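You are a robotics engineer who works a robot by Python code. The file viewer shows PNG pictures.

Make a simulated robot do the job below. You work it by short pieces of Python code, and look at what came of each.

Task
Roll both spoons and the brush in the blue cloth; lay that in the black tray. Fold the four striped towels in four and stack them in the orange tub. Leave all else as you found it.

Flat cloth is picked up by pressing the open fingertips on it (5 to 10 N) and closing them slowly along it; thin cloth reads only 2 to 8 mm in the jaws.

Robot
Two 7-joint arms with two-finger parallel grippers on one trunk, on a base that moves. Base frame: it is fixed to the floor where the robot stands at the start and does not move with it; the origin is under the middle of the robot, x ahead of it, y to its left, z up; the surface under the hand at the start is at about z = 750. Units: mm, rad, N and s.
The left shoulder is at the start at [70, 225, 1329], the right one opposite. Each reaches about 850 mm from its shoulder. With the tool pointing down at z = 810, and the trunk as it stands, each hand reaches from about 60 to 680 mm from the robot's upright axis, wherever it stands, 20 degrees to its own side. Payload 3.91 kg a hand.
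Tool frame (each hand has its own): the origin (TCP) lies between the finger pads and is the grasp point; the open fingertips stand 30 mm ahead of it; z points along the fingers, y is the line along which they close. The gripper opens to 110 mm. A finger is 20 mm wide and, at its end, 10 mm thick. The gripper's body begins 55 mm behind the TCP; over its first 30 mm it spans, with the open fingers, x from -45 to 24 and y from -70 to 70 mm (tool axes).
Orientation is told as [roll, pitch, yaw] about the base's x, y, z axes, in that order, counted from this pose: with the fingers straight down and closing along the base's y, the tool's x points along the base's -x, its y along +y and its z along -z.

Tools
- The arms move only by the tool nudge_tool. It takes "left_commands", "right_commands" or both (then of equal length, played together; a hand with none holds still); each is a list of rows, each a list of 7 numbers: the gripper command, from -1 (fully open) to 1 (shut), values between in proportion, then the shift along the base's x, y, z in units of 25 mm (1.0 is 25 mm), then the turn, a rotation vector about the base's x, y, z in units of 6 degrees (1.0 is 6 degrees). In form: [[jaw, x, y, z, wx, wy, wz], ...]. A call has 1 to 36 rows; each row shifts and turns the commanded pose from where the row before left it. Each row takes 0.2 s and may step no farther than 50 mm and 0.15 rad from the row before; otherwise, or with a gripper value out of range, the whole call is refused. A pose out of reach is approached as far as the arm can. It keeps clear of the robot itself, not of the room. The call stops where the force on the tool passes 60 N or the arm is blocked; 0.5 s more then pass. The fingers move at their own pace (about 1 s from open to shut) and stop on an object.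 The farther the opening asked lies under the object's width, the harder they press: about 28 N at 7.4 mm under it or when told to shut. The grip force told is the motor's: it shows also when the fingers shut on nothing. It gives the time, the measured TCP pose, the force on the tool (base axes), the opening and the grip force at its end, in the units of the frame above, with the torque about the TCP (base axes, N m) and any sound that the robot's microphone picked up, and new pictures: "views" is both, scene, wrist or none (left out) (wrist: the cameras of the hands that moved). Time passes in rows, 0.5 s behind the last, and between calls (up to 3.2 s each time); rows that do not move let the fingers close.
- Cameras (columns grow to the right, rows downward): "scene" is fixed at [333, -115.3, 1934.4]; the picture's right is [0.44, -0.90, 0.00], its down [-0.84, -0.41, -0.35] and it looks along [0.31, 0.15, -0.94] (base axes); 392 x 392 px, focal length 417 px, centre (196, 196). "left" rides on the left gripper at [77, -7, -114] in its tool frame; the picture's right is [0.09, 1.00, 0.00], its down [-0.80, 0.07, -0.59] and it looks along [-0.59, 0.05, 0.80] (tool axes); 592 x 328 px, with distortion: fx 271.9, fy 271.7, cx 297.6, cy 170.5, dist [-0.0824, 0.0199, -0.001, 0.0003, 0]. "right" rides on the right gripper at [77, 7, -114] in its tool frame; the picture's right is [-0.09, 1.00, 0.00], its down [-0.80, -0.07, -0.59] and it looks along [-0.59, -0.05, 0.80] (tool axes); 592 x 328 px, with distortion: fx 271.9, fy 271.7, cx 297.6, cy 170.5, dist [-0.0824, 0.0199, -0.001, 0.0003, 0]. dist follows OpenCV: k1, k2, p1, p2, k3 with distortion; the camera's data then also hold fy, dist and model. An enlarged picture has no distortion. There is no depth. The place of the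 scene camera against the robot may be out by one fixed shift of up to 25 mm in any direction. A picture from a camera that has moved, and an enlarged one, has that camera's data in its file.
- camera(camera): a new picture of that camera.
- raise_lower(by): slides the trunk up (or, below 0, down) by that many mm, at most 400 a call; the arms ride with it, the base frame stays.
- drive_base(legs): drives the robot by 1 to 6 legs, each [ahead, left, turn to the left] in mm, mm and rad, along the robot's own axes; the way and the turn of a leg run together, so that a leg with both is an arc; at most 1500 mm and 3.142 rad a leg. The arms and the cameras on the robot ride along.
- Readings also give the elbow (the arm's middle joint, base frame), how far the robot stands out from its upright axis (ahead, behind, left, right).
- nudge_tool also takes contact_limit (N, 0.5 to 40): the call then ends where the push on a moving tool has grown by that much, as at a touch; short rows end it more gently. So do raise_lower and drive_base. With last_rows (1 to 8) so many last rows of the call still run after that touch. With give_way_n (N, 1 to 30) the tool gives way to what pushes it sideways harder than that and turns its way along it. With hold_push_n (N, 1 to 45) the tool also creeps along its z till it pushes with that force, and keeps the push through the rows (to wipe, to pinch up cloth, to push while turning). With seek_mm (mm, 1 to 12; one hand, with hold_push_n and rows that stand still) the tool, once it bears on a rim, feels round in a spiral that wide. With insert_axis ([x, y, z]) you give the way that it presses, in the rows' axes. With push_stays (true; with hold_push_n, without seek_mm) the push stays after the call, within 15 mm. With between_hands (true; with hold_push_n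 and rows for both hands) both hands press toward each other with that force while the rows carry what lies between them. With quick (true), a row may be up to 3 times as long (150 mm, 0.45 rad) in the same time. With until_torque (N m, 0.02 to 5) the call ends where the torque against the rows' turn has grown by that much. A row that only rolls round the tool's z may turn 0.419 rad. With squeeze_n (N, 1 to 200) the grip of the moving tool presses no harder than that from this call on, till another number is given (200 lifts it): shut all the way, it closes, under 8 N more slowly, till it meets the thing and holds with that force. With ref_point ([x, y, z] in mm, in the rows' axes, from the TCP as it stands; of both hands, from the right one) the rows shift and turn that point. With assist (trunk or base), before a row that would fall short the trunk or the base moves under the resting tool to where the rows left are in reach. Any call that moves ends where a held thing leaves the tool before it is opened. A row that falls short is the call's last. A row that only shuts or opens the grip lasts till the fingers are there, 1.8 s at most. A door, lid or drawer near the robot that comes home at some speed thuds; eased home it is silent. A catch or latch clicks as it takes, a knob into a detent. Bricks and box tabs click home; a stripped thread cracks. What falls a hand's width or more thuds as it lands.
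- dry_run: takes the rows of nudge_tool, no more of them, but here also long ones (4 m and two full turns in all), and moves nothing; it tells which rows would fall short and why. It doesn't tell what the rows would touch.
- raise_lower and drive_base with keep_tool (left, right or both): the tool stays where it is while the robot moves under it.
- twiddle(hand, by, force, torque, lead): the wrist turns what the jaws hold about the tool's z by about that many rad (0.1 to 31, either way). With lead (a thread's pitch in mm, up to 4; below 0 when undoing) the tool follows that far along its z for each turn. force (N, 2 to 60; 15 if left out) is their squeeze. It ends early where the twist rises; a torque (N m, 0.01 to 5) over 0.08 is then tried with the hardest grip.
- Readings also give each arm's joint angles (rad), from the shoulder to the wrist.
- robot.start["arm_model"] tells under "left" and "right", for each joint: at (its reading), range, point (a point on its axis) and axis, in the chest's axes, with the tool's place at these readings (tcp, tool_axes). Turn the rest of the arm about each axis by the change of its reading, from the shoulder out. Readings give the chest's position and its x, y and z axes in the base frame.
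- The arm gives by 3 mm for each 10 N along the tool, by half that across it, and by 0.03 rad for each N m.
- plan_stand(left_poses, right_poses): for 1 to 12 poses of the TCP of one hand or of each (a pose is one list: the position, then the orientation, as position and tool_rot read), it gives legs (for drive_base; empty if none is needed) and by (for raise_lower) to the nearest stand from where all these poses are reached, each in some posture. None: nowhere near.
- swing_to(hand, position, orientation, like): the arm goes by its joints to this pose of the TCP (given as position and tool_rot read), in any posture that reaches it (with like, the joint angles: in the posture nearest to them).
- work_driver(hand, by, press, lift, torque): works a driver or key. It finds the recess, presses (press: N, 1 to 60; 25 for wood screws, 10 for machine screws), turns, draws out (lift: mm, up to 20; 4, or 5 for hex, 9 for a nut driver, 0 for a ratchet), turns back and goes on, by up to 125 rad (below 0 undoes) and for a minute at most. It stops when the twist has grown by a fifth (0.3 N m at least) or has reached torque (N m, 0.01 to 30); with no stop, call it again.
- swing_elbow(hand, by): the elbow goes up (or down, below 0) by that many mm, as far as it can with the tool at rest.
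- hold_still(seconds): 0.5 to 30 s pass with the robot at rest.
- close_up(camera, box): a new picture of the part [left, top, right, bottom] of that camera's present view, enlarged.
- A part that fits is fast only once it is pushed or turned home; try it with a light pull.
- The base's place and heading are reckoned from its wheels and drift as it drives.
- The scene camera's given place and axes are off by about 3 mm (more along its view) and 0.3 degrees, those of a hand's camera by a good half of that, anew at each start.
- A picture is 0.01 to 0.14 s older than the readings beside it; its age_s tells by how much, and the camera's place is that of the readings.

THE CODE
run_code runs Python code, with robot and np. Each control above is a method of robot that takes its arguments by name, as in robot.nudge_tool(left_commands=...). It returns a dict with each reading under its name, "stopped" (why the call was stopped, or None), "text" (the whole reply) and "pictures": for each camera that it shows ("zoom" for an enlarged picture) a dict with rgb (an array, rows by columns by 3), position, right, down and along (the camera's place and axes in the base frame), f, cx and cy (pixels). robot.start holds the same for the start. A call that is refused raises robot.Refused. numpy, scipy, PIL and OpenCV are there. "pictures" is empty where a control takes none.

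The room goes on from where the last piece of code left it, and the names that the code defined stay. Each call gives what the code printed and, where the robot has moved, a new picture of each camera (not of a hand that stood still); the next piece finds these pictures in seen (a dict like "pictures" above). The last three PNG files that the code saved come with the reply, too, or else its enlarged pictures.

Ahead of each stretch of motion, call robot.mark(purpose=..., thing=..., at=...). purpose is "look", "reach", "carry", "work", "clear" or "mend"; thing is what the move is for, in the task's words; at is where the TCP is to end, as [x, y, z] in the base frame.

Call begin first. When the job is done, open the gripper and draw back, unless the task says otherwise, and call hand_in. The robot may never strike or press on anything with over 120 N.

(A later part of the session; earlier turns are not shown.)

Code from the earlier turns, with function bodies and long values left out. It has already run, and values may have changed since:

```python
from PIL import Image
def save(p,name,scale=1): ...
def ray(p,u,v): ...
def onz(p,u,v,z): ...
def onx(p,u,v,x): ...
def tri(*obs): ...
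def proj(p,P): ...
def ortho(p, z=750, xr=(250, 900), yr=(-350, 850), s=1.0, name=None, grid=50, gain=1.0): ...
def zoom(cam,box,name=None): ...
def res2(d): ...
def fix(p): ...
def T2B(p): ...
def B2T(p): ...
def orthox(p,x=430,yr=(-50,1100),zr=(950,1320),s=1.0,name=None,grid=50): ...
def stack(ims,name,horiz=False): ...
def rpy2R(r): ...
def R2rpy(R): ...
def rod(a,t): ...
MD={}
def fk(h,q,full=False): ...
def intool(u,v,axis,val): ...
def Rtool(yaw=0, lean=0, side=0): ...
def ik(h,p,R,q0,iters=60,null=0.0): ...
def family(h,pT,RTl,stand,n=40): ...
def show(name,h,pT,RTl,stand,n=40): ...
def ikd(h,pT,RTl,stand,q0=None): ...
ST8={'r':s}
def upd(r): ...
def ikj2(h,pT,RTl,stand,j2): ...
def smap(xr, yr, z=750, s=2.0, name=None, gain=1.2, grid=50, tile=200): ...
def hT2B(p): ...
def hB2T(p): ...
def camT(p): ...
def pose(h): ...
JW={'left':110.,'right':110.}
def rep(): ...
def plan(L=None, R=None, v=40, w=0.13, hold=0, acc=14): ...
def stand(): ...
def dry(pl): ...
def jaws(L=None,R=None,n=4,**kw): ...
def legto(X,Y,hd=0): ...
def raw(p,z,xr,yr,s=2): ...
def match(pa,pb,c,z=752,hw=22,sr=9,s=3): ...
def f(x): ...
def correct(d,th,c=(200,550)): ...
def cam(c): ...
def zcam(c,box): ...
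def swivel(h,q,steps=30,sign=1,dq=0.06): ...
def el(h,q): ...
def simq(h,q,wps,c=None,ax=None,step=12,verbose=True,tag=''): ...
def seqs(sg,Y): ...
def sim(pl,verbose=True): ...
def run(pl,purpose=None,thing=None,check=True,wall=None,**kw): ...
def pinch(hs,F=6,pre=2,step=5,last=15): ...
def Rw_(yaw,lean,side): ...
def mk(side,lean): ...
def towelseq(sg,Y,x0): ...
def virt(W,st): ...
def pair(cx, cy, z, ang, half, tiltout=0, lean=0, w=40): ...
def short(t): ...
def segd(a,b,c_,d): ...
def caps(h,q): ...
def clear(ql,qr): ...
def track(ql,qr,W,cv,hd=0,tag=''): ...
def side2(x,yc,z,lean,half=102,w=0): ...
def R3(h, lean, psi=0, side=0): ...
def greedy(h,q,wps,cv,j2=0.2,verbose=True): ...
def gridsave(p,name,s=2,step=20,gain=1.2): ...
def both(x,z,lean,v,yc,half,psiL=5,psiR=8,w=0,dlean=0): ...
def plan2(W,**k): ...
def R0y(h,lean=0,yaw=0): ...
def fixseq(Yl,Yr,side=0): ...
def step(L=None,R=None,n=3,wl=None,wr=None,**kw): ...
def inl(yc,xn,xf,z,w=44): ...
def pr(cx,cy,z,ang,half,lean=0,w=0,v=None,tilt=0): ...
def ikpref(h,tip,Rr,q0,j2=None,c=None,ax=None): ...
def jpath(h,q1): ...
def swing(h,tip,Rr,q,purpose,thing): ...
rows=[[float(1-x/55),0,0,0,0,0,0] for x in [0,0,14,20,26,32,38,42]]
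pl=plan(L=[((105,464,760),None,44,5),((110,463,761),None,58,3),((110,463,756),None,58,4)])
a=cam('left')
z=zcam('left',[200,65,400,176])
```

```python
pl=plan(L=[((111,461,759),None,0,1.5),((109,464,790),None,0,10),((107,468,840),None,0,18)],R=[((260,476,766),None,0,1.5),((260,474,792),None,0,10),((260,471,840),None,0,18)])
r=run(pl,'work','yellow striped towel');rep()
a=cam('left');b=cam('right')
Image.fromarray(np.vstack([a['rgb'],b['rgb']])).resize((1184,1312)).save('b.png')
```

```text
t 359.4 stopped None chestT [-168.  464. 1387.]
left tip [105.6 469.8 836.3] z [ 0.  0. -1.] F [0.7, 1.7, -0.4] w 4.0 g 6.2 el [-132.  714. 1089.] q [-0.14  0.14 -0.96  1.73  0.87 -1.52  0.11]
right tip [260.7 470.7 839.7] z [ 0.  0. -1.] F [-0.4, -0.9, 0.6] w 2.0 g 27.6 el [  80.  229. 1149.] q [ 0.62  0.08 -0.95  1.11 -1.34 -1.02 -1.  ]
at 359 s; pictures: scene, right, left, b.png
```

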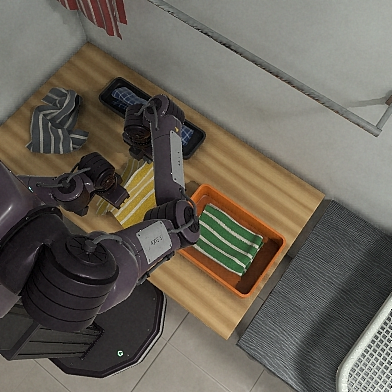

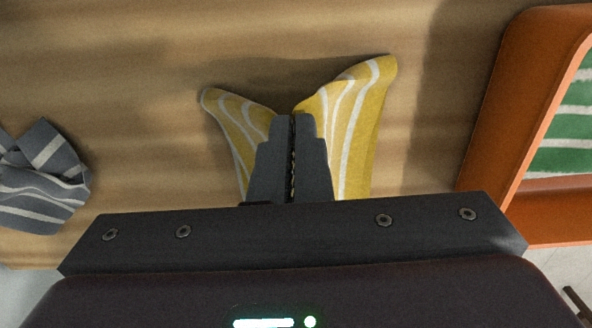

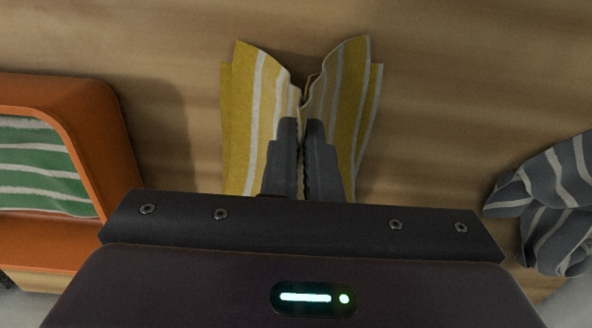

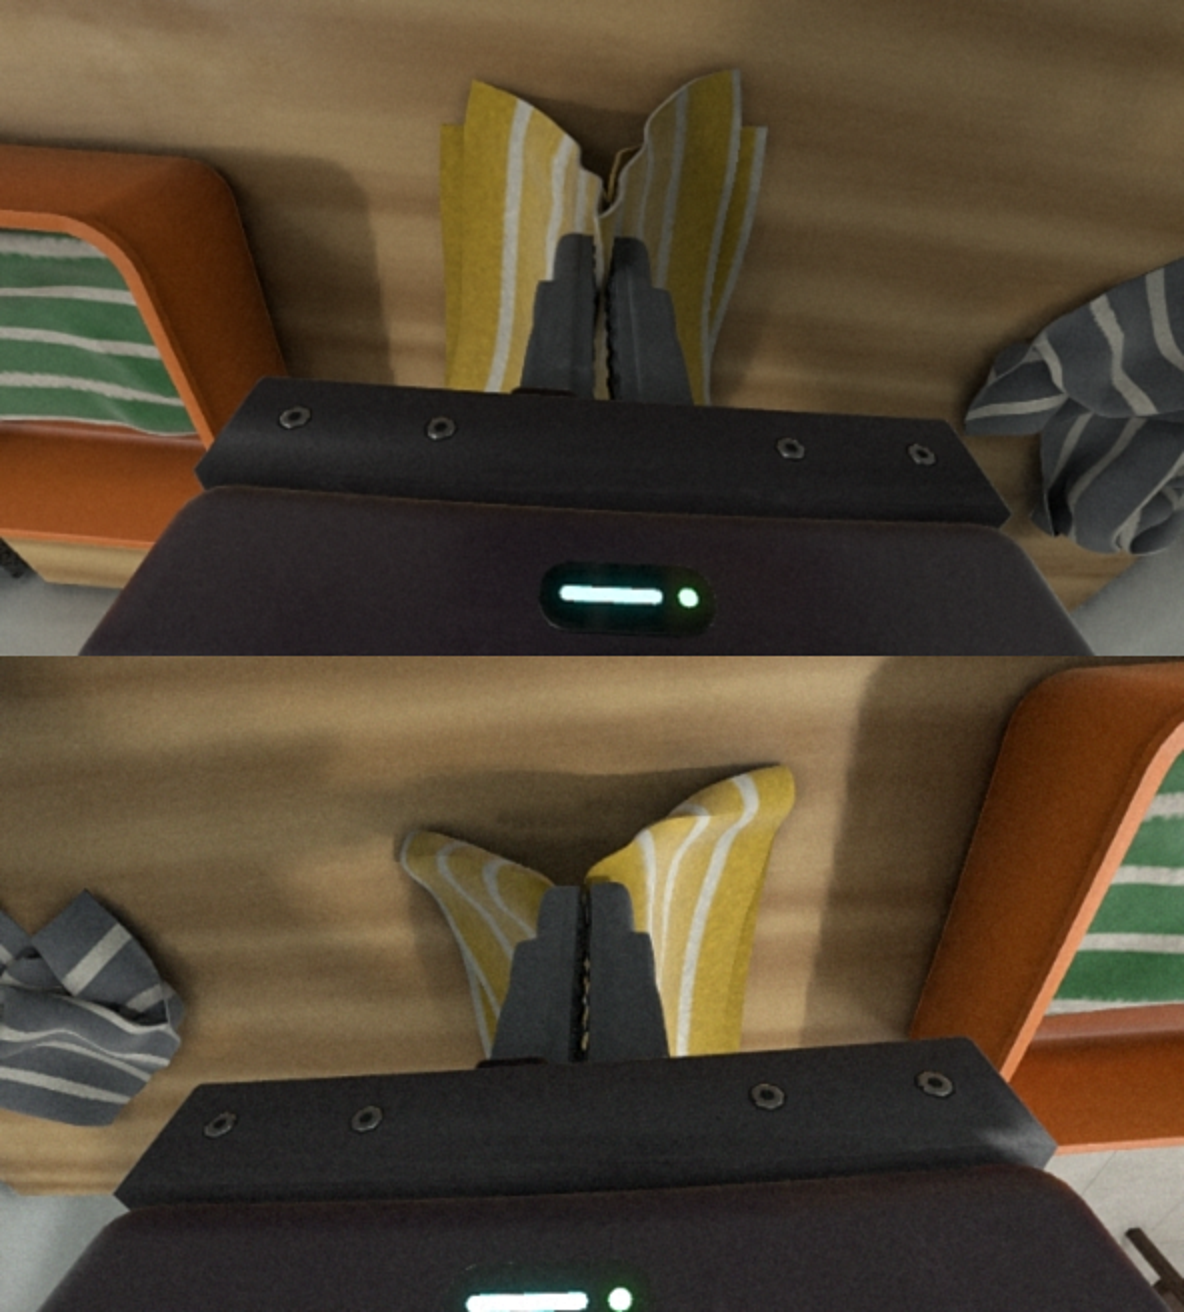

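```python
yc=468;hf=79
W=[pr(184,yc,860,88,hf,0,0,25),pr(192,yc,920,65,hf,3,0,35),pr(228,yc,950,25,hf,8,0,35),pr(270,yc,960,0,hf,10,0,35),pr(345,yc,955,0,hf,14,0,35)]
pl=plan2(W,w=0.11)
sim(pl);print(dry(pl))
print(MD['left']['rng'])
```

```text
left rows 22 maxerr 0.4 margin 0.19 elbowY 692.0 781.0 elbowZmin 1089.0 qend [ 0.19  0.04 -0.47  1.67  0.28 -1.61 -1.37]
right rows 22 maxerr 0.4 margin 0.0 elbowY 108.0 231.0 elbowZmin 1151.0 qend [ 1.1   0.44 -1.4   1.49 -1.33 -0.62  0.91]
left hand would fall short: row 8, 9, 10, 11, 12, 13, 14, 15, 16, 17, 18, 19 (row 8: the arm would meet the robot's body; short by 10.0 mm and 0.087 rad; another posture of the arm reaches the last pose; with assist the robot looks for a place from which the rows are in reach)
[[-1.15192  2.96706]
 [-0.40143  2.56563]
 [-2.56563  2.56563]
 [ 0.03491  2.51327]
 [-1.46608  1.46608]
 [-2.00713  2.00713]
 [-3.00197  3.00197]]
at 359 s; pictures: scene
```

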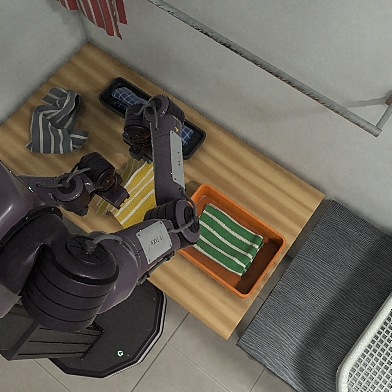

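```python
def tryW(W,**k):
    pl=plan2(W,**k);res=sim(pl);t=dry(pl);print('  ',t[:260]);return pl
for tl in (0,6,10):
  for xs in ((184,192,228,270),(190,215,255,300)):
    print('tilt',tl,xs)
    W=[pr(xs[0],yc,860,88,hf,0,0,25,tl*.3),pr(xs[1],yc,915,65,hf,3,0,35,tl),pr(xs[2],yc,945,25,hf,8,0,35,tl),pr(xs[3],yc,955,0,hf,10,0,35,tl),pr(345,yc,955,0,hf,14,0,35,tl*.5)]
    pl=tryW(W,w=0.11)
```

```text
tilt 0 (184, 192, 228, 270)
left rows 22 maxerr 0.4 margin 0.2 elbowY 691.0 779.0 elbowZmin 1089.0 qend [ 0.19  0.04 -0.47  1.67  0.26 -1.61 -1.36]
right rows 22 maxerr 0.4 margin 0.0 elbowY 109.0 231.0 elbowZmin 1151.0 qend [ 1.08  0.44 -1.37  1.48 -1.34 -0.64  0.9 ]
   left hand would fall short: row 8, 9, 10, 11, 12, 13, 14, 15, 16, 17, 18, 19 (row 8: the arm would meet the robot's body; short by 5.0 mm and 0.052 rad; another posture of the arm reaches the last pose; with assist the robot looks for a place from which the ro
tilt 0 (190, 215, 255, 300)
left rows 21 maxerr 0.1 margin 0.2 elbowY 691.0 762.0 elbowZmin 1089.0 qend [ 0.19  0.04 -0.45  1.67  0.21 -1.61 -1.32]
right rows 21 maxerr 0.4 margin 0.0 elbowY 119.0 232.0 elbowZmin 1151.0 qend [ 1.04  0.43 -1.31  1.48 -1.37 -0.67  0.88]
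   left hand would fall short: row 8, 9, 10, 11, 12, 13, 14, 15, 16, 17, 18, 19 (row 8: the arm would meet the robot's body; short by 12.0 mm and 0.087 rad; another posture of the arm reaches the last pose; with assist the robot looks for a place from which the r
tilt 6 (184, 192, 228, 270)
left rows 22 maxerr 0.1 margin 0.33 elbowY 679.0 791.0 elbowZmin 1087.0 qend [ 0.16 -0.01 -0.4   1.69  0.26 -1.59 -1.42]
right rows 22 maxerr 0.4 margin 0.0 elbowY 96.0 233.0 elbowZmin 1151.0 qend [ 0.91  0.44 -1.13  1.49 -1.38 -0.75  0.78]
   left hand would fall short: row 12, 13, 14, 15, 16, 17, 18, 19, 20, 21, 22 (row 12: the arm would meet the robot's body; short by 13.0 mm and 0.087 rad; another posture of the arm reaches the last pose; with assist the robot looks for a place from which the ro
tilt 6 (190, 215, 255, 300)
left rows 21 maxerr 0.2 margin 0.32 elbowY 675.0 773.0 elbowZmin 1087.0 qend [ 0.15 -0.01 -0.38  1.69  0.21 -1.59 -1.38]
right rows 21 maxerr 0.4 margin 0.0 elbowY 108.0 234.0 elbowZmin 1151.0 qend [ 0.89  0.43 -1.09  1.49 -1.4  -0.77  0.77]
   left hand would fall short: row 10, 11, 12, 13, 14, 15, 16, 17, 18 (row 10: the arm would meet the robot's body; short by 12.0 mm and 0.087 rad; another posture of the arm reaches the last pose; with assist the robot looks for a place from which the rows are i
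tilt 10 (184, 192, 228, 270)
left rows 22 maxerr 0.2 margin 0.33 elbowY 663.0 799.0 elbowZmin 1088.0 qend [ 0.13 -0.04 -0.34  1.69  0.22 -1.58 -1.43]
right rows 22 maxerr 0.4 margin 0.0 elbowY 83.0 235.0 elbowZmin 1151.0 qend [ 0.9   0.47 -1.12  1.51 -1.35 -0.72  0.75]
   every row is in reach
tilt 10 (190, 215, 255, 300)
left rows 21 maxerr 0.4 margin 0.31 elbowY 656.0 781.0 elbowZmin 1087.0 qend [ 0.13 -0.04 -0.33  1.7   0.16 -1.58 -1.39]
right rows 21 maxerr 0.3 margin 0.0 elbowY 95.0 236.0 elbowZmin 1151.0 qend [ 0.88  0.46 -1.09  1.51 -1.36 -0.74  0.74]
   every row is in reach
at 359 s; pictures: scene
```

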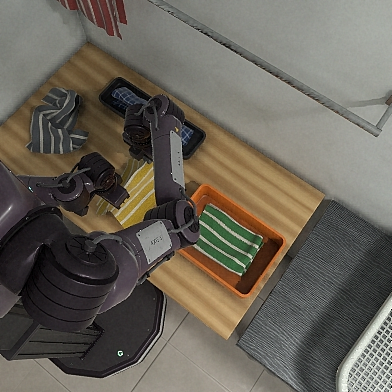

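```python
hf=77
W=[pr(186,yc,870,86,hf,0,0,25,4),pr(198,yc,930,68,hf,3,0,35,10),pr(215,yc,965,50,hf,5,0,30,11)]
pl=tryW(W,w=0.11)
r=run(pl,'carry','yellow striped towel');rep()
a=cam('left');b=cam('right')
Image.fromarray(np.vstack([a['rgb'],b['rgb']])).resize((1184,1312)).save('b.png')
```

```text
left rows 11 maxerr 0.2 margin 0.32 elbowY 711.0 803.0 elbowZmin 1089.0 qend [-0.01  0.42 -0.97  2.18  0.72 -1.69 -0.36]
right rows 11 maxerr 0.3 margin 0.0 elbowY 126.0 234.0 elbowZmin 1151.0 qend [ 1.05  0.45 -1.28  1.49 -1.47 -0.28  0.07]
   every row is in reach
t 363.3 stopped None chestT [-168.  463. 1387.]
left tip [156.3 517.3 964.4] z [ 0.2  -0.05 -0.98] F [-1.1, 0.2, -0.4] w 4.0 g 5.8 el [-173.  722. 1097.] q [-0.3   0.14 -0.46  2.2  -0.56 -1.68  0.34]
right tip [274.6 418.4 965.4] z [-0.09  0.18 -0.98] F [-0.7, -1.6, -0.9] w 2.0 g 28.1 el [ 157.  119. 1295.] q [ 1.23  0.47 -1.53  1.55 -1.32 -0.13  0.15]
at 364 s; pictures: scene, right, left, b.png
```

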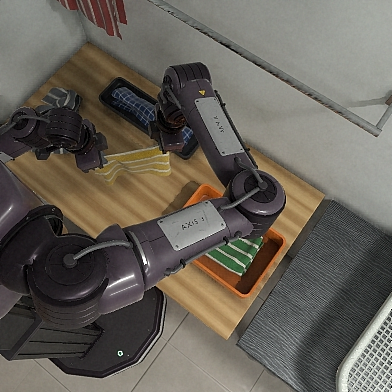

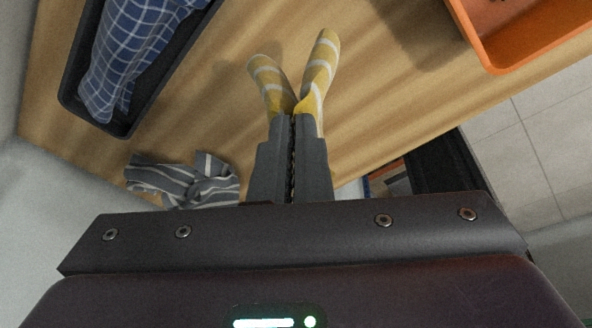

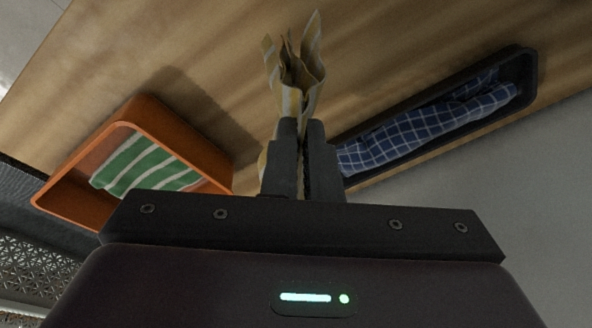

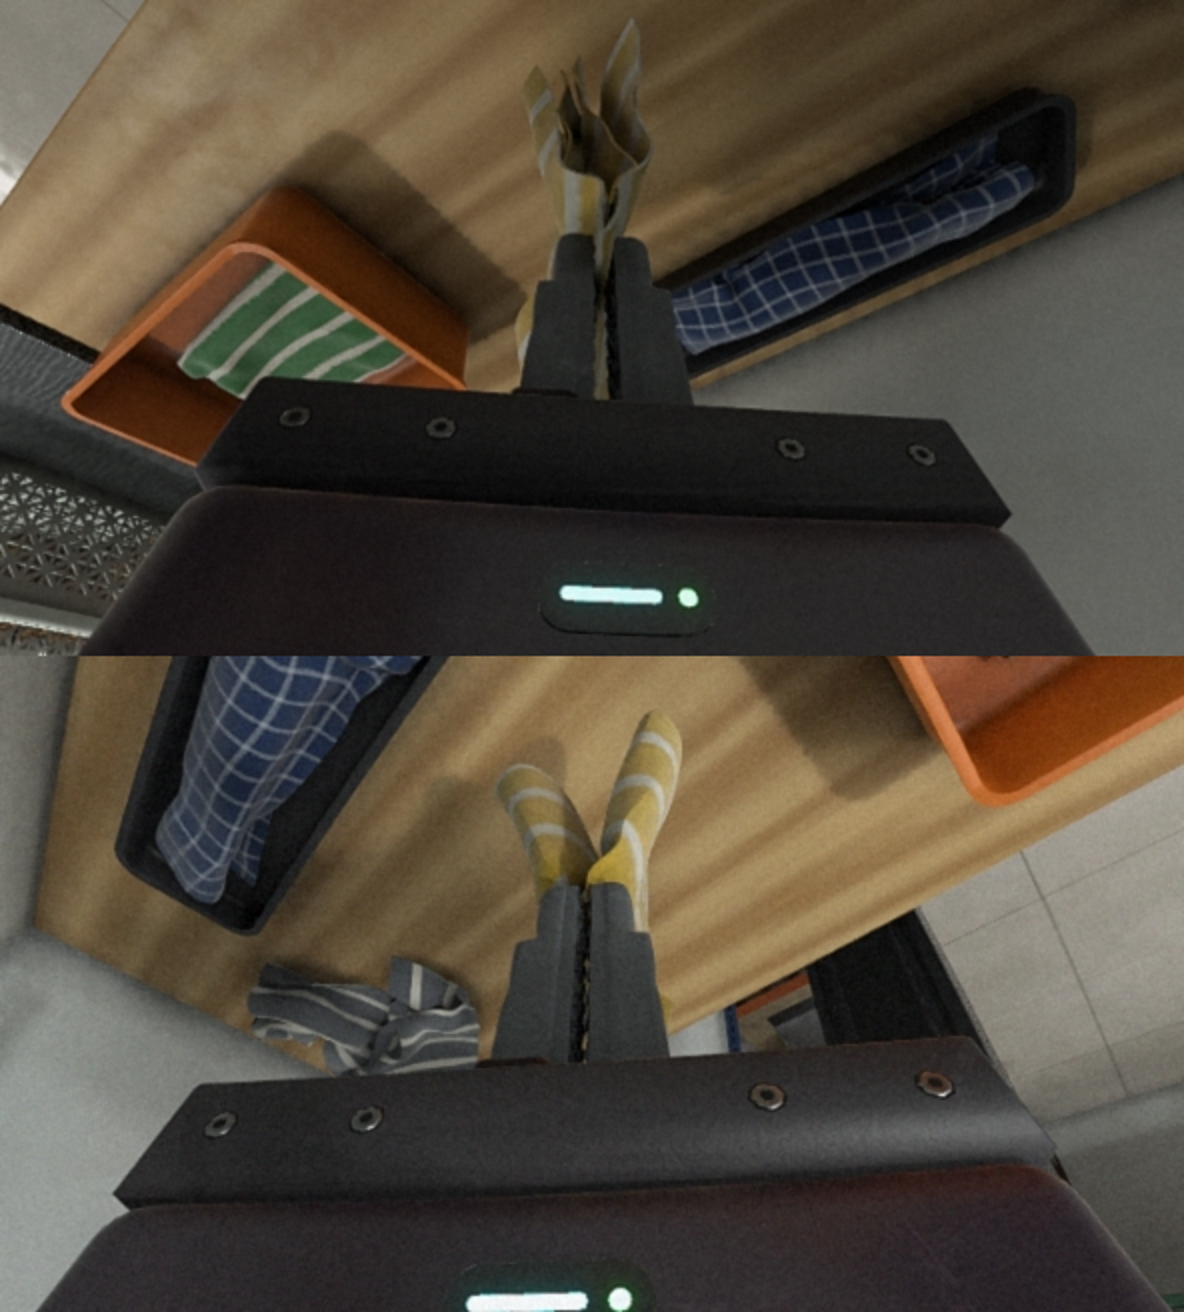

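```python
leg=legto(-172,168);print(leg)
robot.mark(purpose='carry',thing='yellow striped towel',at=hT2B([275,120,995]).round().tolist())
r=upd(robot.drive_base(legs=[leg]));rep()
yc=169
W=[pr(245,yc,970,22,hf,8,0,35,10),pr(290,yc,968,0,hf,10,0,35,10),pr(345,yc,945,0,hf,14,0,30,7)]
pl=tryW(W,w=0.11)
```

```text
[1.647793504290994, -298.6226333434512, 0.0017591115326180407]
t 366.6 stopped None chestT [-164.  158. 1387.]
left tip [159.7 212.9 964.5] z [ 0.2  -0.05 -0.98] F [-1.3, 0.3, -0.7] w 4.0 g 5.1 el [-170.  414. 1097.] q [-0.3   0.14 -0.46  2.2  -0.56 -1.68  0.35]
right tip [277.8 114.8 965.4] z [-0.09  0.18 -0.98] F [-0.1, -1.7, 0.7] w 2.0 g 28.7 el [ 162. -188. 1295.] q [ 1.23  0.47 -1.53  1.55 -1.32 -0.13  0.15]
left rows 14 maxerr 0.1 margin 0.11 elbowY 299.0 413.0 elbowZmin 1094.0 qend [ 0.15 -0.08 -0.1   1.64 -0.78 -1.54 -0.67]
right rows 14 maxerr 0.3 margin 0.14 elbowY -227.0 -183.0 elbowZmin 1272.0 qend [ 1.12  0.52 -1.48  1.55 -1.15 -0.51  0.88]
   left hand would fall short: row 2, 3, 4, 5, 6, 7, 8, 9, 10, 11 (row 2: the arm would meet the robot's body; short by 7.0 mm and 0.052 rad; another posture of the arm reaches the last pose; with assist the robot looks for a place from which the rows are in reac
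at 367 s; pictures: scene, right, left
```

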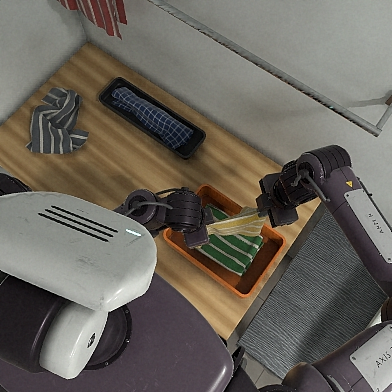

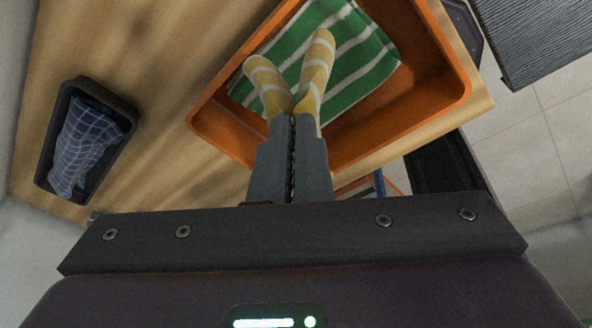

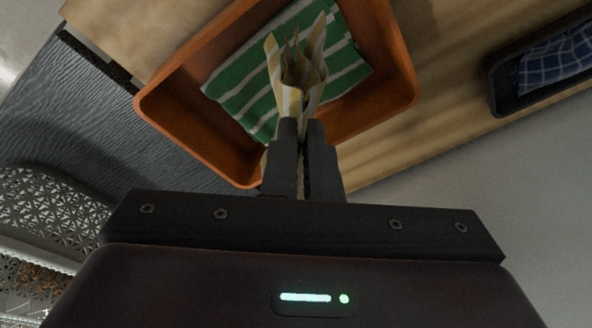

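```python
ql=np.array(ST8['r']['left_joint angles']);qr=np.array(ST8['r']['right_joint angles']);c,ax=stand()
for sg in (1,-1):
    for q in swivel('left',ql,steps=24,sign=sg,dq=0.08)[::3]:
        e=ax@fk('left',q,True)[2][3]+c
        q2,o=simq('left',q,[w[0][:2] for w in W],verbose=False)
        print(sg,e.round(),q.round(2),'->',q2.round(2),round(max(x[0] for x in o),1),round(min(x[1] for x in o),2),round(min(x[2] for x in o)))
a=cam('left');b=cam('right')
IA=ortho(a,z=825,xr=(60,360),yr=(-20,350),s=1.8,grid=20);IB=ortho(b,z=825,xr=(60,360),yr=(-20,350),s=1.8,grid=20)
Image.fromarray(np.hstack([np.array(IA),np.array(IB)])).save('a.png')
```

```text
1 [-168.  422. 1097.] [-0.29  0.16 -0.49  2.2  -0.49 -1.68  0.31] -> [ 0.14 -0.08 -0.1   1.65 -0.73 -1.54 -0.72] 0.4 0.12 300
1 [-162.  439. 1098.] [-0.27  0.22 -0.55  2.21 -0.3  -1.67  0.21] -> [ 0.12 -0.08 -0.13  1.67 -0.58 -1.54 -0.85] 0.0 0.15 309
1 [-153.  454. 1100.] [-0.24  0.28 -0.62  2.21 -0.11 -1.67  0.1 ] -> [ 0.11 -0.08 -0.16  1.69 -0.42 -1.54 -0.98] 0.0 0.19 318
1 [-142.  467. 1101.] [-0.2   0.32 -0.7   2.21  0.08 -1.67 -0.01] -> [ 0.1  -0.08 -0.19  1.7  -0.25 -1.54 -1.12] 0.0 0.22 327
1 [-129.  477. 1103.] [-0.16  0.37 -0.78  2.21  0.28 -1.67 -0.11] -> [ 0.09 -0.08 -0.22  1.7  -0.08 -1.54 -1.25] 0.4 0.26 336
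1 [-114.  486. 1105.] [-0.1   0.4  -0.86  2.2   0.46 -1.68 -0.21] -> [ 0.09 -0.08 -0.26  1.7   0.1  -1.54 -1.39] 0.3 0.29 345
1 [ -97.  493. 1107.] [-0.03  0.43 -0.95  2.19  0.65 -1.69 -0.31] -> [ 0.1  -0.08 -0.29  1.69  0.27 -1.54 -1.54] 0.2 0.32 353
1 [ -78.  498. 1110.] [ 0.04  0.45 -1.04  2.18  0.83 -1.71 -0.41] -> [ 0.11 -0.09 -0.33  1.68  0.46 -1.54 -1.69] 0.2 0.3 351
-1 [-171.  410. 1096.] [-0.3   0.12 -0.44  2.19 -0.62 -1.69  0.38] -> [ 0.16 -0.08 -0.09  1.64 -0.83 -1.54 -0.63] 0.4 0.09 294
-1 [-175.  389. 1096.] [-0.31  0.05 -0.38  2.18 -0.82 -1.71  0.48] -> [ 0.18 -0.08 -0.07  1.61 -0.97 -1.53 -0.5 ] 0.4 0.06 284
-1 [-176.  366. 1097.] [-0.32 -0.04 -0.32  2.16 -1.01 -1.73  0.58] -> [ 0.21 -0.07 -0.07  1.59 -1.1  -1.52 -0.38] 0.4 0.02 275
-1 [-176.  340. 1100.] [-0.32 -0.13 -0.25  2.14 -1.2  -1.77  0.67] -> [ 0.22 -0.07 -0.06  1.57 -1.16 -1.52 -0.32] 0.4 0.0 269
-1 [-174.  311. 1105.] [-0.33 -0.23 -0.19  2.12 -1.38 -1.82  0.74] -> [ 0.22 -0.07 -0.06  1.57 -1.16 -1.52 -0.32] 0.4 0.0 267
at 369 s; pictures: a.png
```

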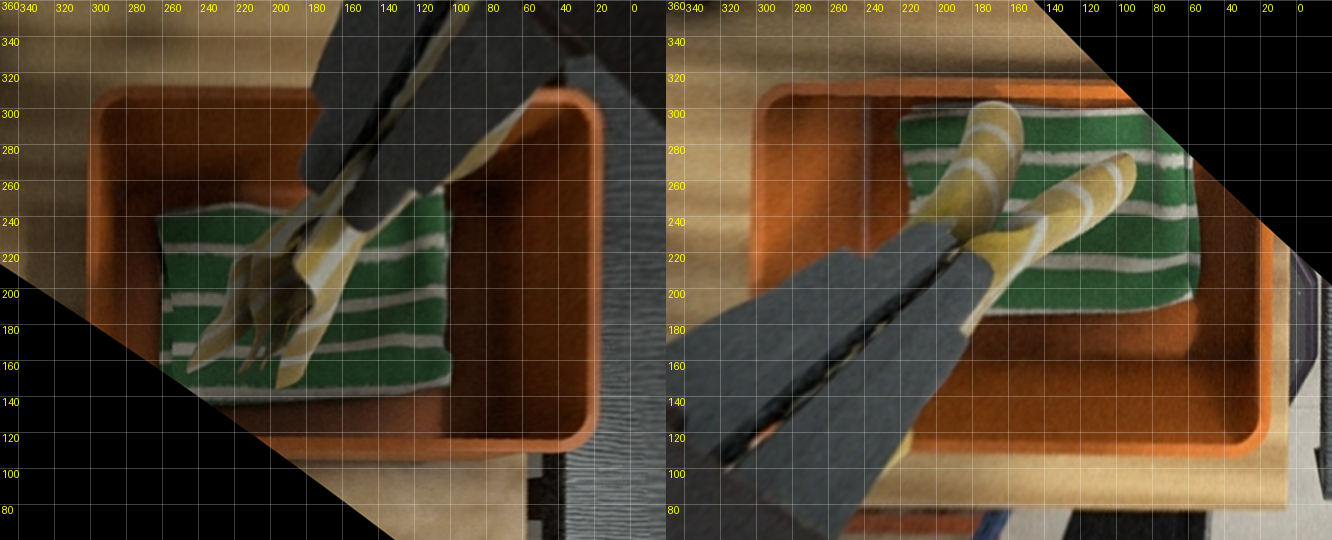

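```python
correct((5,-4.5),0);rep()
yc=168
for l1,t1 in ((12,14),(16,12),(16,16)):
    W=[pr(240,yc,958,42,hf,l1,0,30,t1),pr(290,yc,958,15,hf,l1+2,0,35,t1-2),pr(345,yc,940,0,hf,16,0,30,7)]
    print(l1,t1);pl=tryW(W,w=0.11)
```

```text
t 366.6 stopped None chestT [-169.  163. 1387.]
left tip [154.7 217.4 964.5] z [ 0.2  -0.05 -0.98] F [-1.3, 0.3, -0.7] w 4.0 g 5.1 el [-175.  418. 1097.] q [-0.3   0.14 -0.46  2.2  -0.56 -1.68  0.35]
right tip [272.8 119.3 965.4] z [-0.09  0.18 -0.98] F [-0.1, -1.7, 0.7] w 2.0 g 28.7 el [ 157. -183. 1295.] q [ 1.23  0.47 -1.53  1.55 -1.32 -0.13  0.15]
12 14
left rows 13 maxerr 0.4 margin 0.32 elbowY 364.0 453.0 elbowZmin 1087.0 qend [ 0.19 -0.01 -0.16  1.6  -0.94 -1.45 -0.44]
right rows 13 maxerr 0.2 margin 0.14 elbowY -231.0 -178.0 elbowZmin 1264.0 qend [ 1.08  0.54 -1.45  1.56 -1.11 -0.56  0.83]
   every row is in reach
16 12
left rows 14 maxerr 0.3 margin 0.32 elbowY 385.0 474.0 elbowZmin 1087.0 qend [ 0.21  0.   -0.16  1.59 -1.01 -1.44 -0.37]
right rows 14 maxerr 0.2 margin 0.14 elbowY -238.0 -178.0 elbowZmin 1262.0 qend [ 1.07  0.54 -1.44  1.56 -1.11 -0.56  0.83]
   every row is in reach
16 16
left rows 14 maxerr 0.4 margin 0.32 elbowY 387.0 498.0 elbowZmin 1087.0 qend [ 0.23  0.02 -0.17  1.58 -1.1  -1.43 -0.27]
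right rows 14 maxerr 0.2 margin 0.14 elbowY -247.0 -178.0 elbowZmin 1261.0 qend [ 1.06  0.54 -1.43  1.56 -1.12 -0.57  0.82]
   every row is in reach
at 369 s; pictures: scene
```

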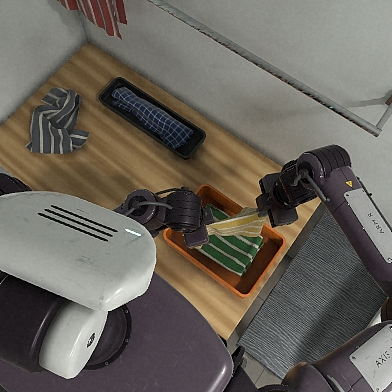

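```python
W=[pr(240,yc,962,42,hf,16,0,30,12),pr(290,yc,962,15,hf,18,0,35,10),pr(347,yc,948,0,hf,16,0,30,7),pr(345,yc,915,0,hf,15,0,20,5)]
pl=tryW(W,w=0.11)
r=run(pl,'carry','yellow striped towel');rep()
a=cam('left');b=cam('right')
Image.fromarray(np.vstack([a['rgb'],b['rgb']])).resize((1184,1312)).save('b.png')
```

```text
left rows 15 maxerr 0.2 margin 0.32 elbowY 377.0 473.0 elbowZmin 1087.0 qend [ 0.23  0.08 -0.27  1.53 -0.91 -1.39 -0.37]
right rows 15 maxerr 0.2 margin 0.14 elbowY -239.0 -178.0 elbowZmin 1255.0 qend [ 1.05  0.5  -1.47  1.48 -1.09 -0.57  0.79]
   every row is in reach
t 373.0 stopped None chestT [-168.  159. 1387.]
left tip [345.3 243.1 915.2] z [ 0.26 -0.08 -0.96] F [1.2, 0.5, 0.0] w 4.0 g 5.8 el [ -22.  403. 1099.] q [ 0.21  0.08 -0.26  1.56 -0.91 -1.39 -0.38]
right tip [344.9  89.5 915.1] z [ 0.26  0.08 -0.96] F [-1.2, -1.6, 0.8] w 2.0 g 27.8 el [ 138. -191. 1258.] q [ 1.07  0.5  -1.5   1.5  -1.09 -0.57  0.83]
at 374 s; pictures: scene, right, left, b.png
```

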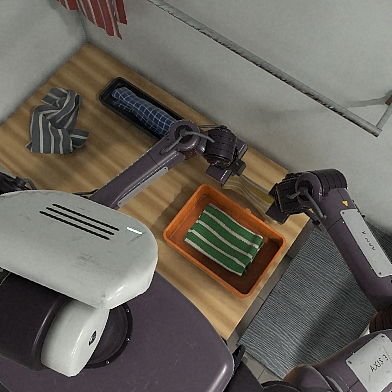

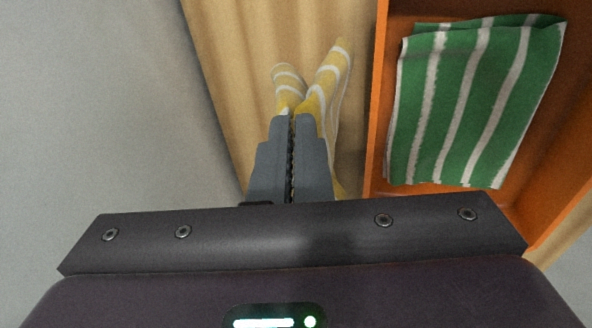

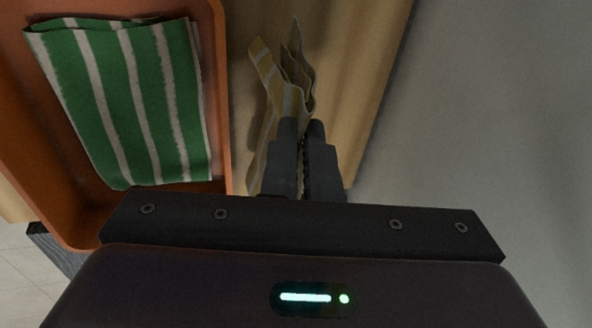

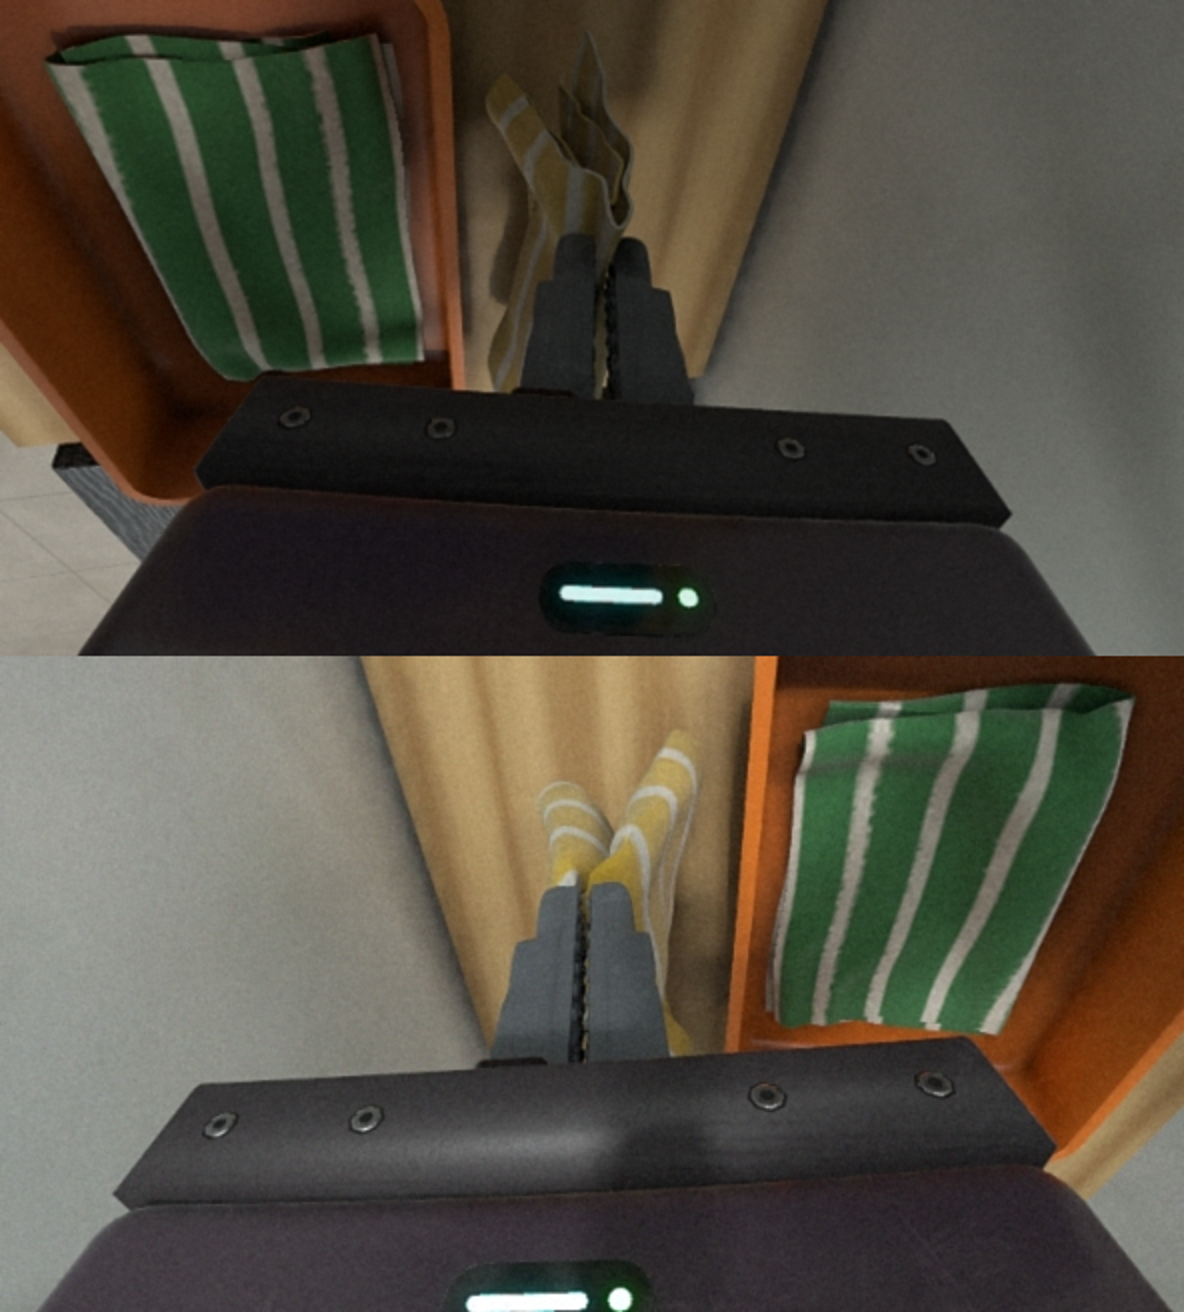

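```python
yc=166
W=[pr(337,yc,897,0,hf,14,0,15,4),pr(290,yc,870,0,hf,13,0,18,3),pr(241,yc,840,0,hf,13,0,18,3),pr(197,yc,805,0,hf,14,0,15,2)]
pl=tryW(W,w=0.11)
r=run(pl,'carry','yellow striped towel');rep()
a=cam('left');b=cam('right')
Image.fromarray(np.vstack([a['rgb'],b['rgb']])).resize((1184,1312)).save('b.png')
```

```text
left rows 12 maxerr 0.1 margin 0.48 elbowY 403.0 508.0 elbowZmin 1096.0 qend [ 0.03  0.47 -0.81  1.7  -0.44 -1.14 -0.26]
right rows 12 maxerr 0.3 margin 0.38 elbowY -202.0 -184.0 elbowZmin 1206.0 qend [ 0.84  0.54 -1.73  1.64 -0.78 -0.82  0.81]
   every row is in reach
t 377.9 stopped None chestT [-169.  159. 1388.]
left tip [196.5 241.9 805.4] z [ 0.24 -0.04 -0.97] F [-0.9, 1.5, -0.5] w 4.0 g 6.0 el [ -82.  509. 1115.] q [ 0.03  0.48 -0.81  1.71 -0.44 -1.14 -0.25]
right tip [196.1  88.6 806. ] z [ 0.24  0.04 -0.97] F [-0.8, -1.1, 1.7] w 2.0 g 28.4 el [  91. -204. 1205.] q [ 0.83  0.55 -1.72  1.66 -0.78 -0.83  0.81]
at 378 s; pictures: scene, right, left, b.png
```

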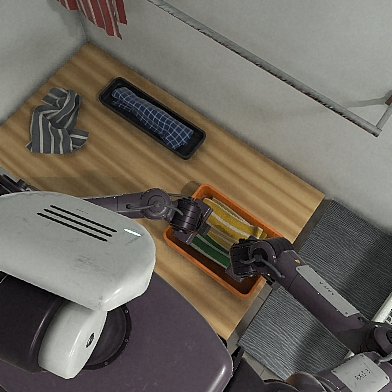

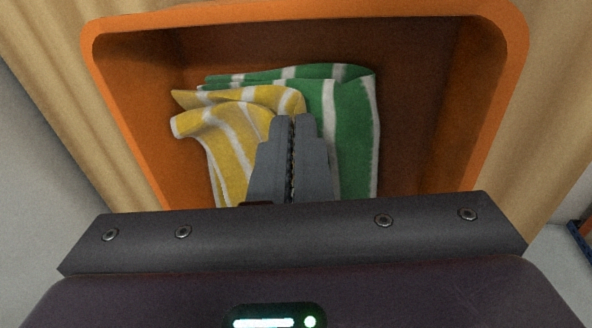

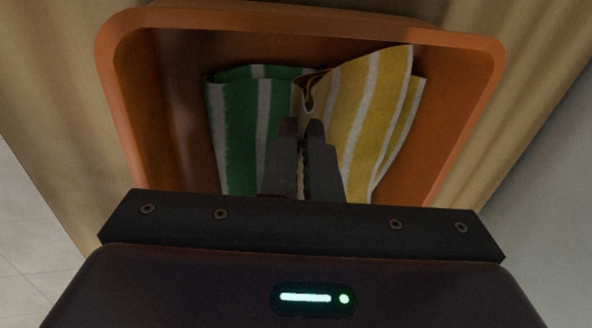

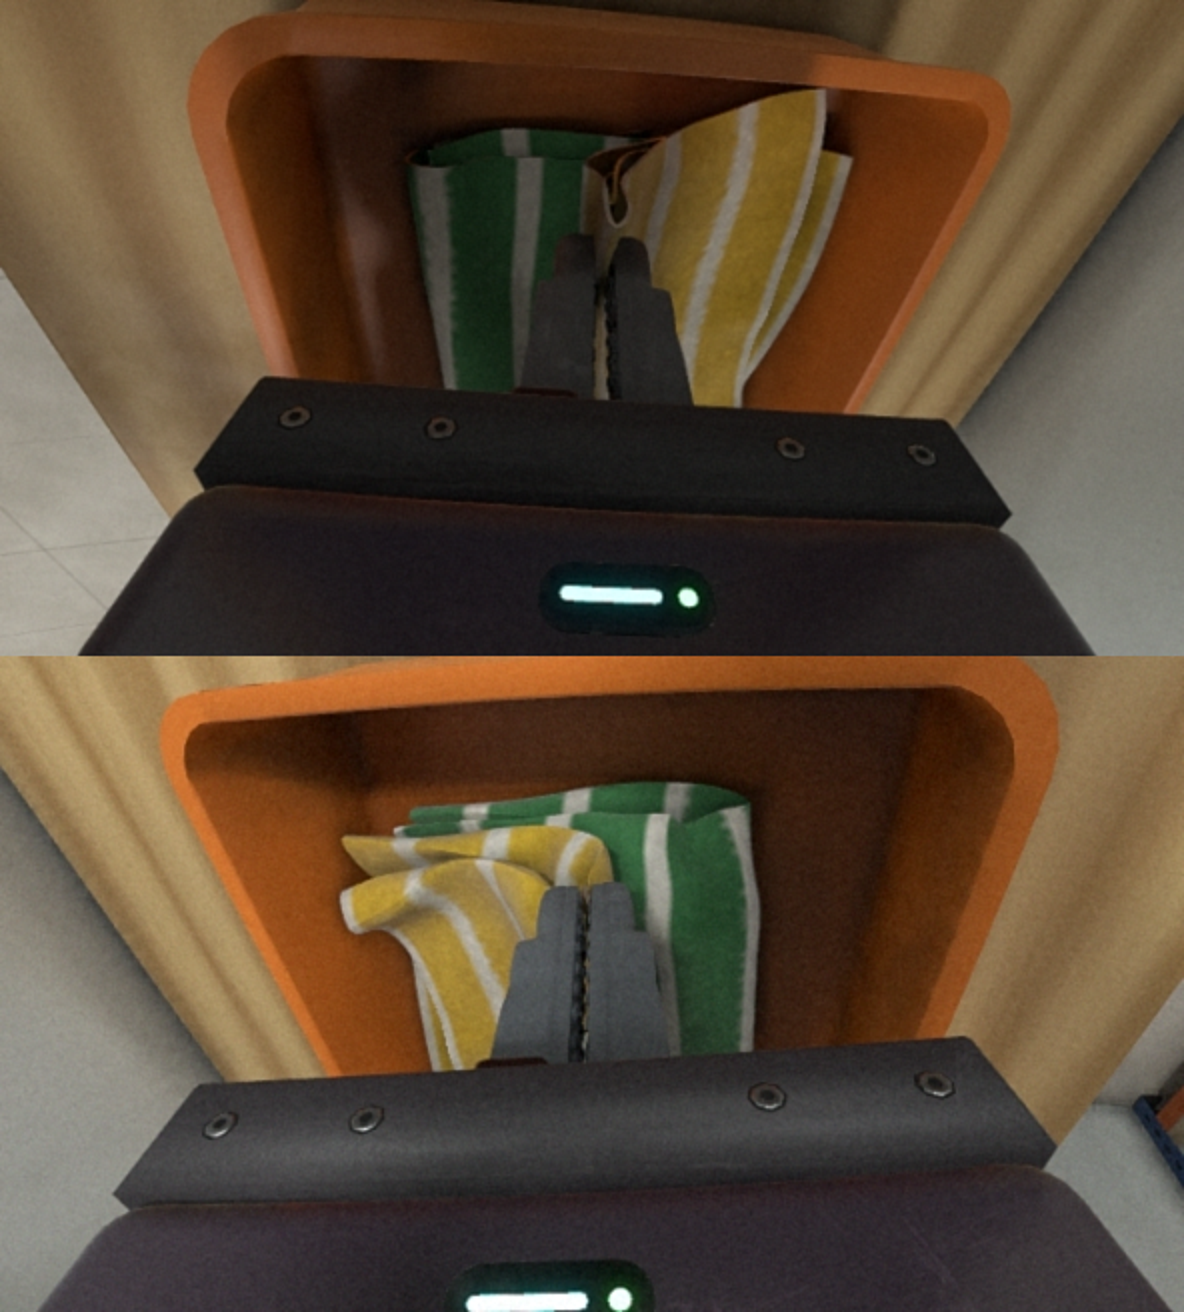

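```python
W=[pr(175,166,785,0,hf+1,15,0,12,1),pr(163,166,774,0,hf+1,15,0,8,0)]
pl=tryW(W,w=0.11)
r=run(pl,'carry','yellow striped towel');rep()
a=cam('left');b=cam('right')
Image.fromarray(np.vstack([a['rgb'],b['rgb']])).resize((1184,1312)).save('b.png')
```

```text
left rows 5 maxerr 0.3 margin 0.82 elbowY 507.0 523.0 elbowZmin 1114.0 qend [ 0.07  0.54 -1.03  1.67 -0.21 -1.1  -0.27]
right rows 5 maxerr 0.3 margin 0.69 elbowY -203.0 -193.0 elbowZmin 1191.0 qend [ 0.78  0.5  -1.81  1.61 -0.65 -0.9   0.77]
   every row is in reach
t 380.0 stopped None chestT [-170.  160. 1387.]
left tip [162.9 244.4 773.9] z [ 0.26  0.   -0.97] F [-0.1, 0.6, 0.3] w 4.0 g 5.6 el [ -73.  525. 1124.] q [ 0.08  0.55 -1.05  1.68 -0.2  -1.11 -0.27]
right tip [163.7  88.2 773.2] z [ 0.27 -0.   -0.96] F [-1.0, -0.6, 2.0] w 2.0 g 27.9 el [  86. -193. 1192.] q [ 0.79  0.5  -1.84  1.62 -0.64 -0.91  0.79]
at 380 s; pictures: scene, right, left, b.png
```

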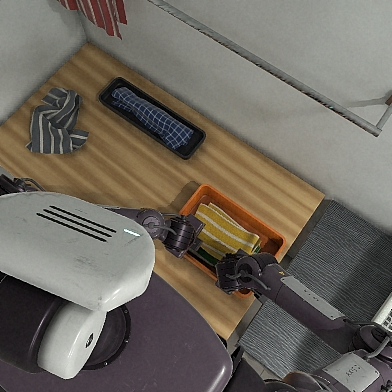

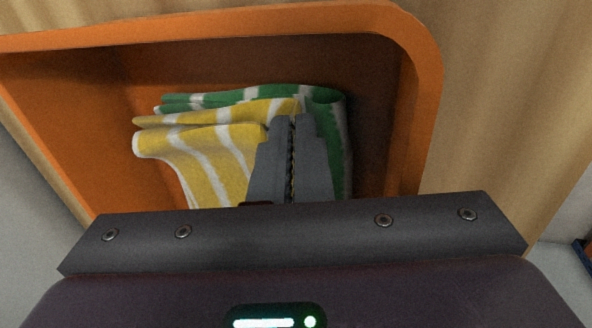

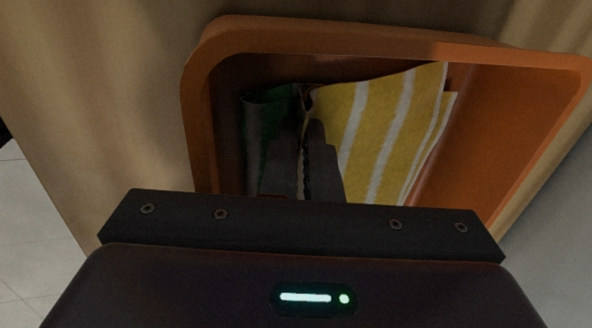

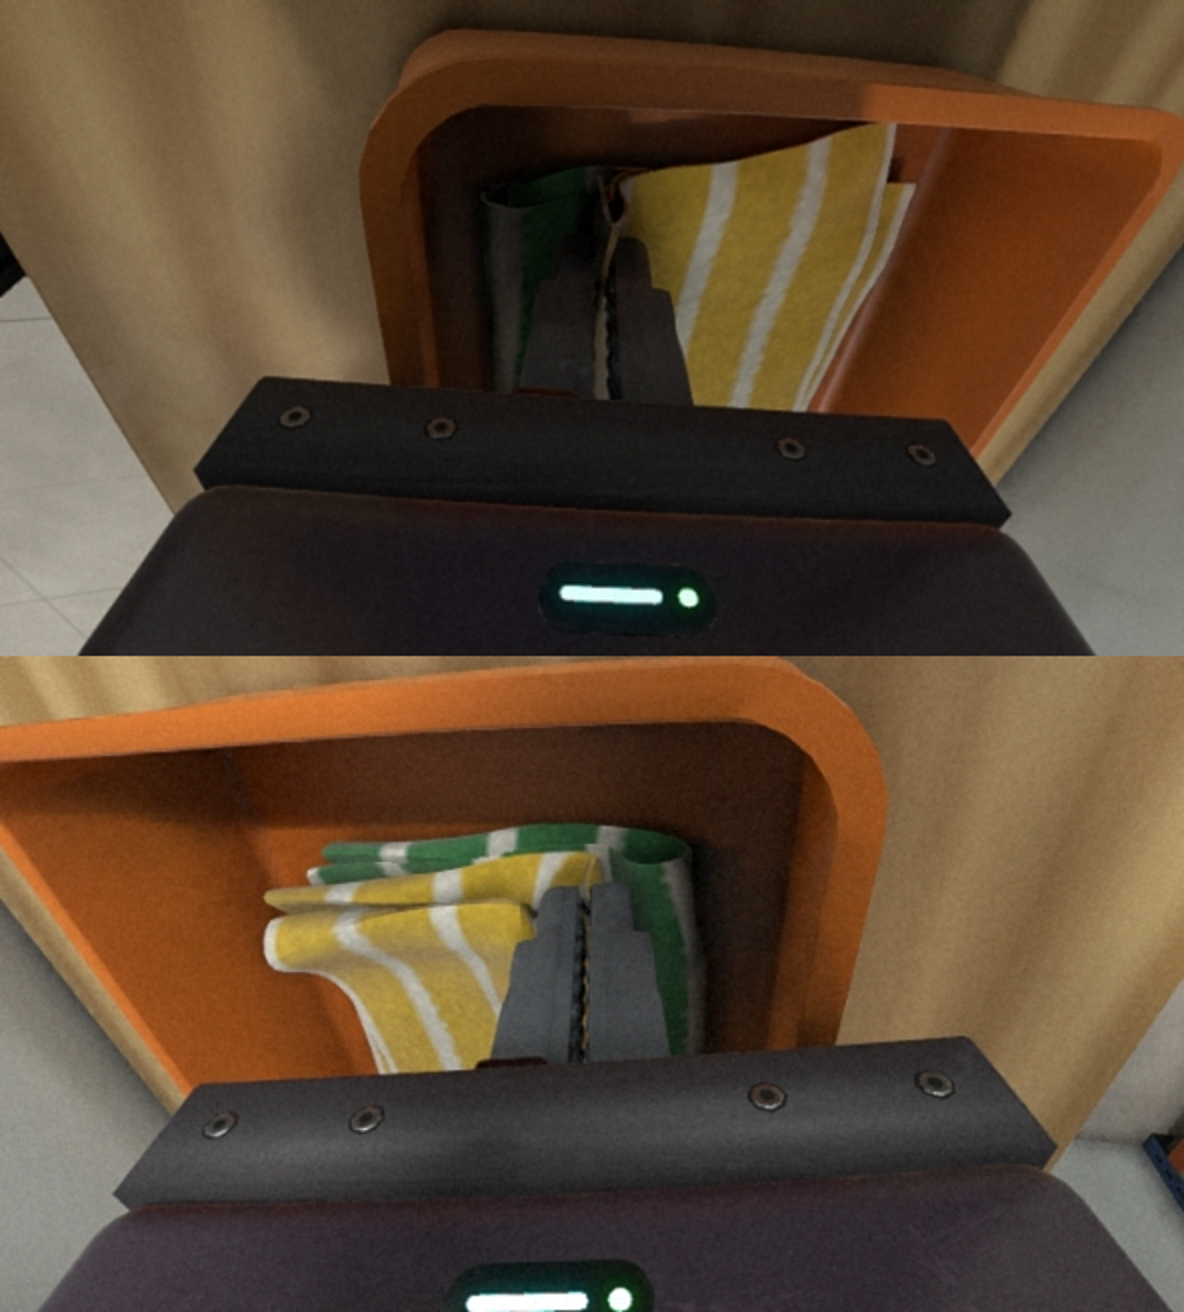

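```python
robot.mark(purpose='clear',thing='yellow striped towel',at=hT2B([150,166,880]).round().tolist())
jaws(28,28,n=4)
W=[pr(159,166,792,0,hf+1,15,30,8,0),pr(150,166,860,0,hf+6,15,36,22,0)]
pl=plan2(W,w=0.11)
r=run(pl,'clear','yellow striped towel');rep()
a=cam('left');b=cam('right')
Image.fromarray(np.vstack([a['rgb'],b['rgb']])).resize((1184,1312)).save('b.png')
smap((90,330),(0,330),z=768,s=2.7,name='a.png',grid=20)
```

```text
t 384.1 stopped None chestT [-170.  160. 1388.]
left tip [149.6 249.  859.6] z [ 0.27  0.   -0.96] F [-0.4, 1.6, -0.5] w 35.2 g 0.1 el [-110.  539. 1130.] q [-0.08  0.59 -0.84  1.99 -0.37 -1.31 -0.24]
right tip [149.6  83.6 859.2] z [ 0.26 -0.   -0.97] F [-1.2, -0.8, 1.5] w 35.2 g 0.0 el [  80. -216. 1203.] q [ 0.78  0.6  -1.63  1.9  -1.08 -1.01  1.06]
at 384 s; pictures: scene, right, left, b.png, a.png
```

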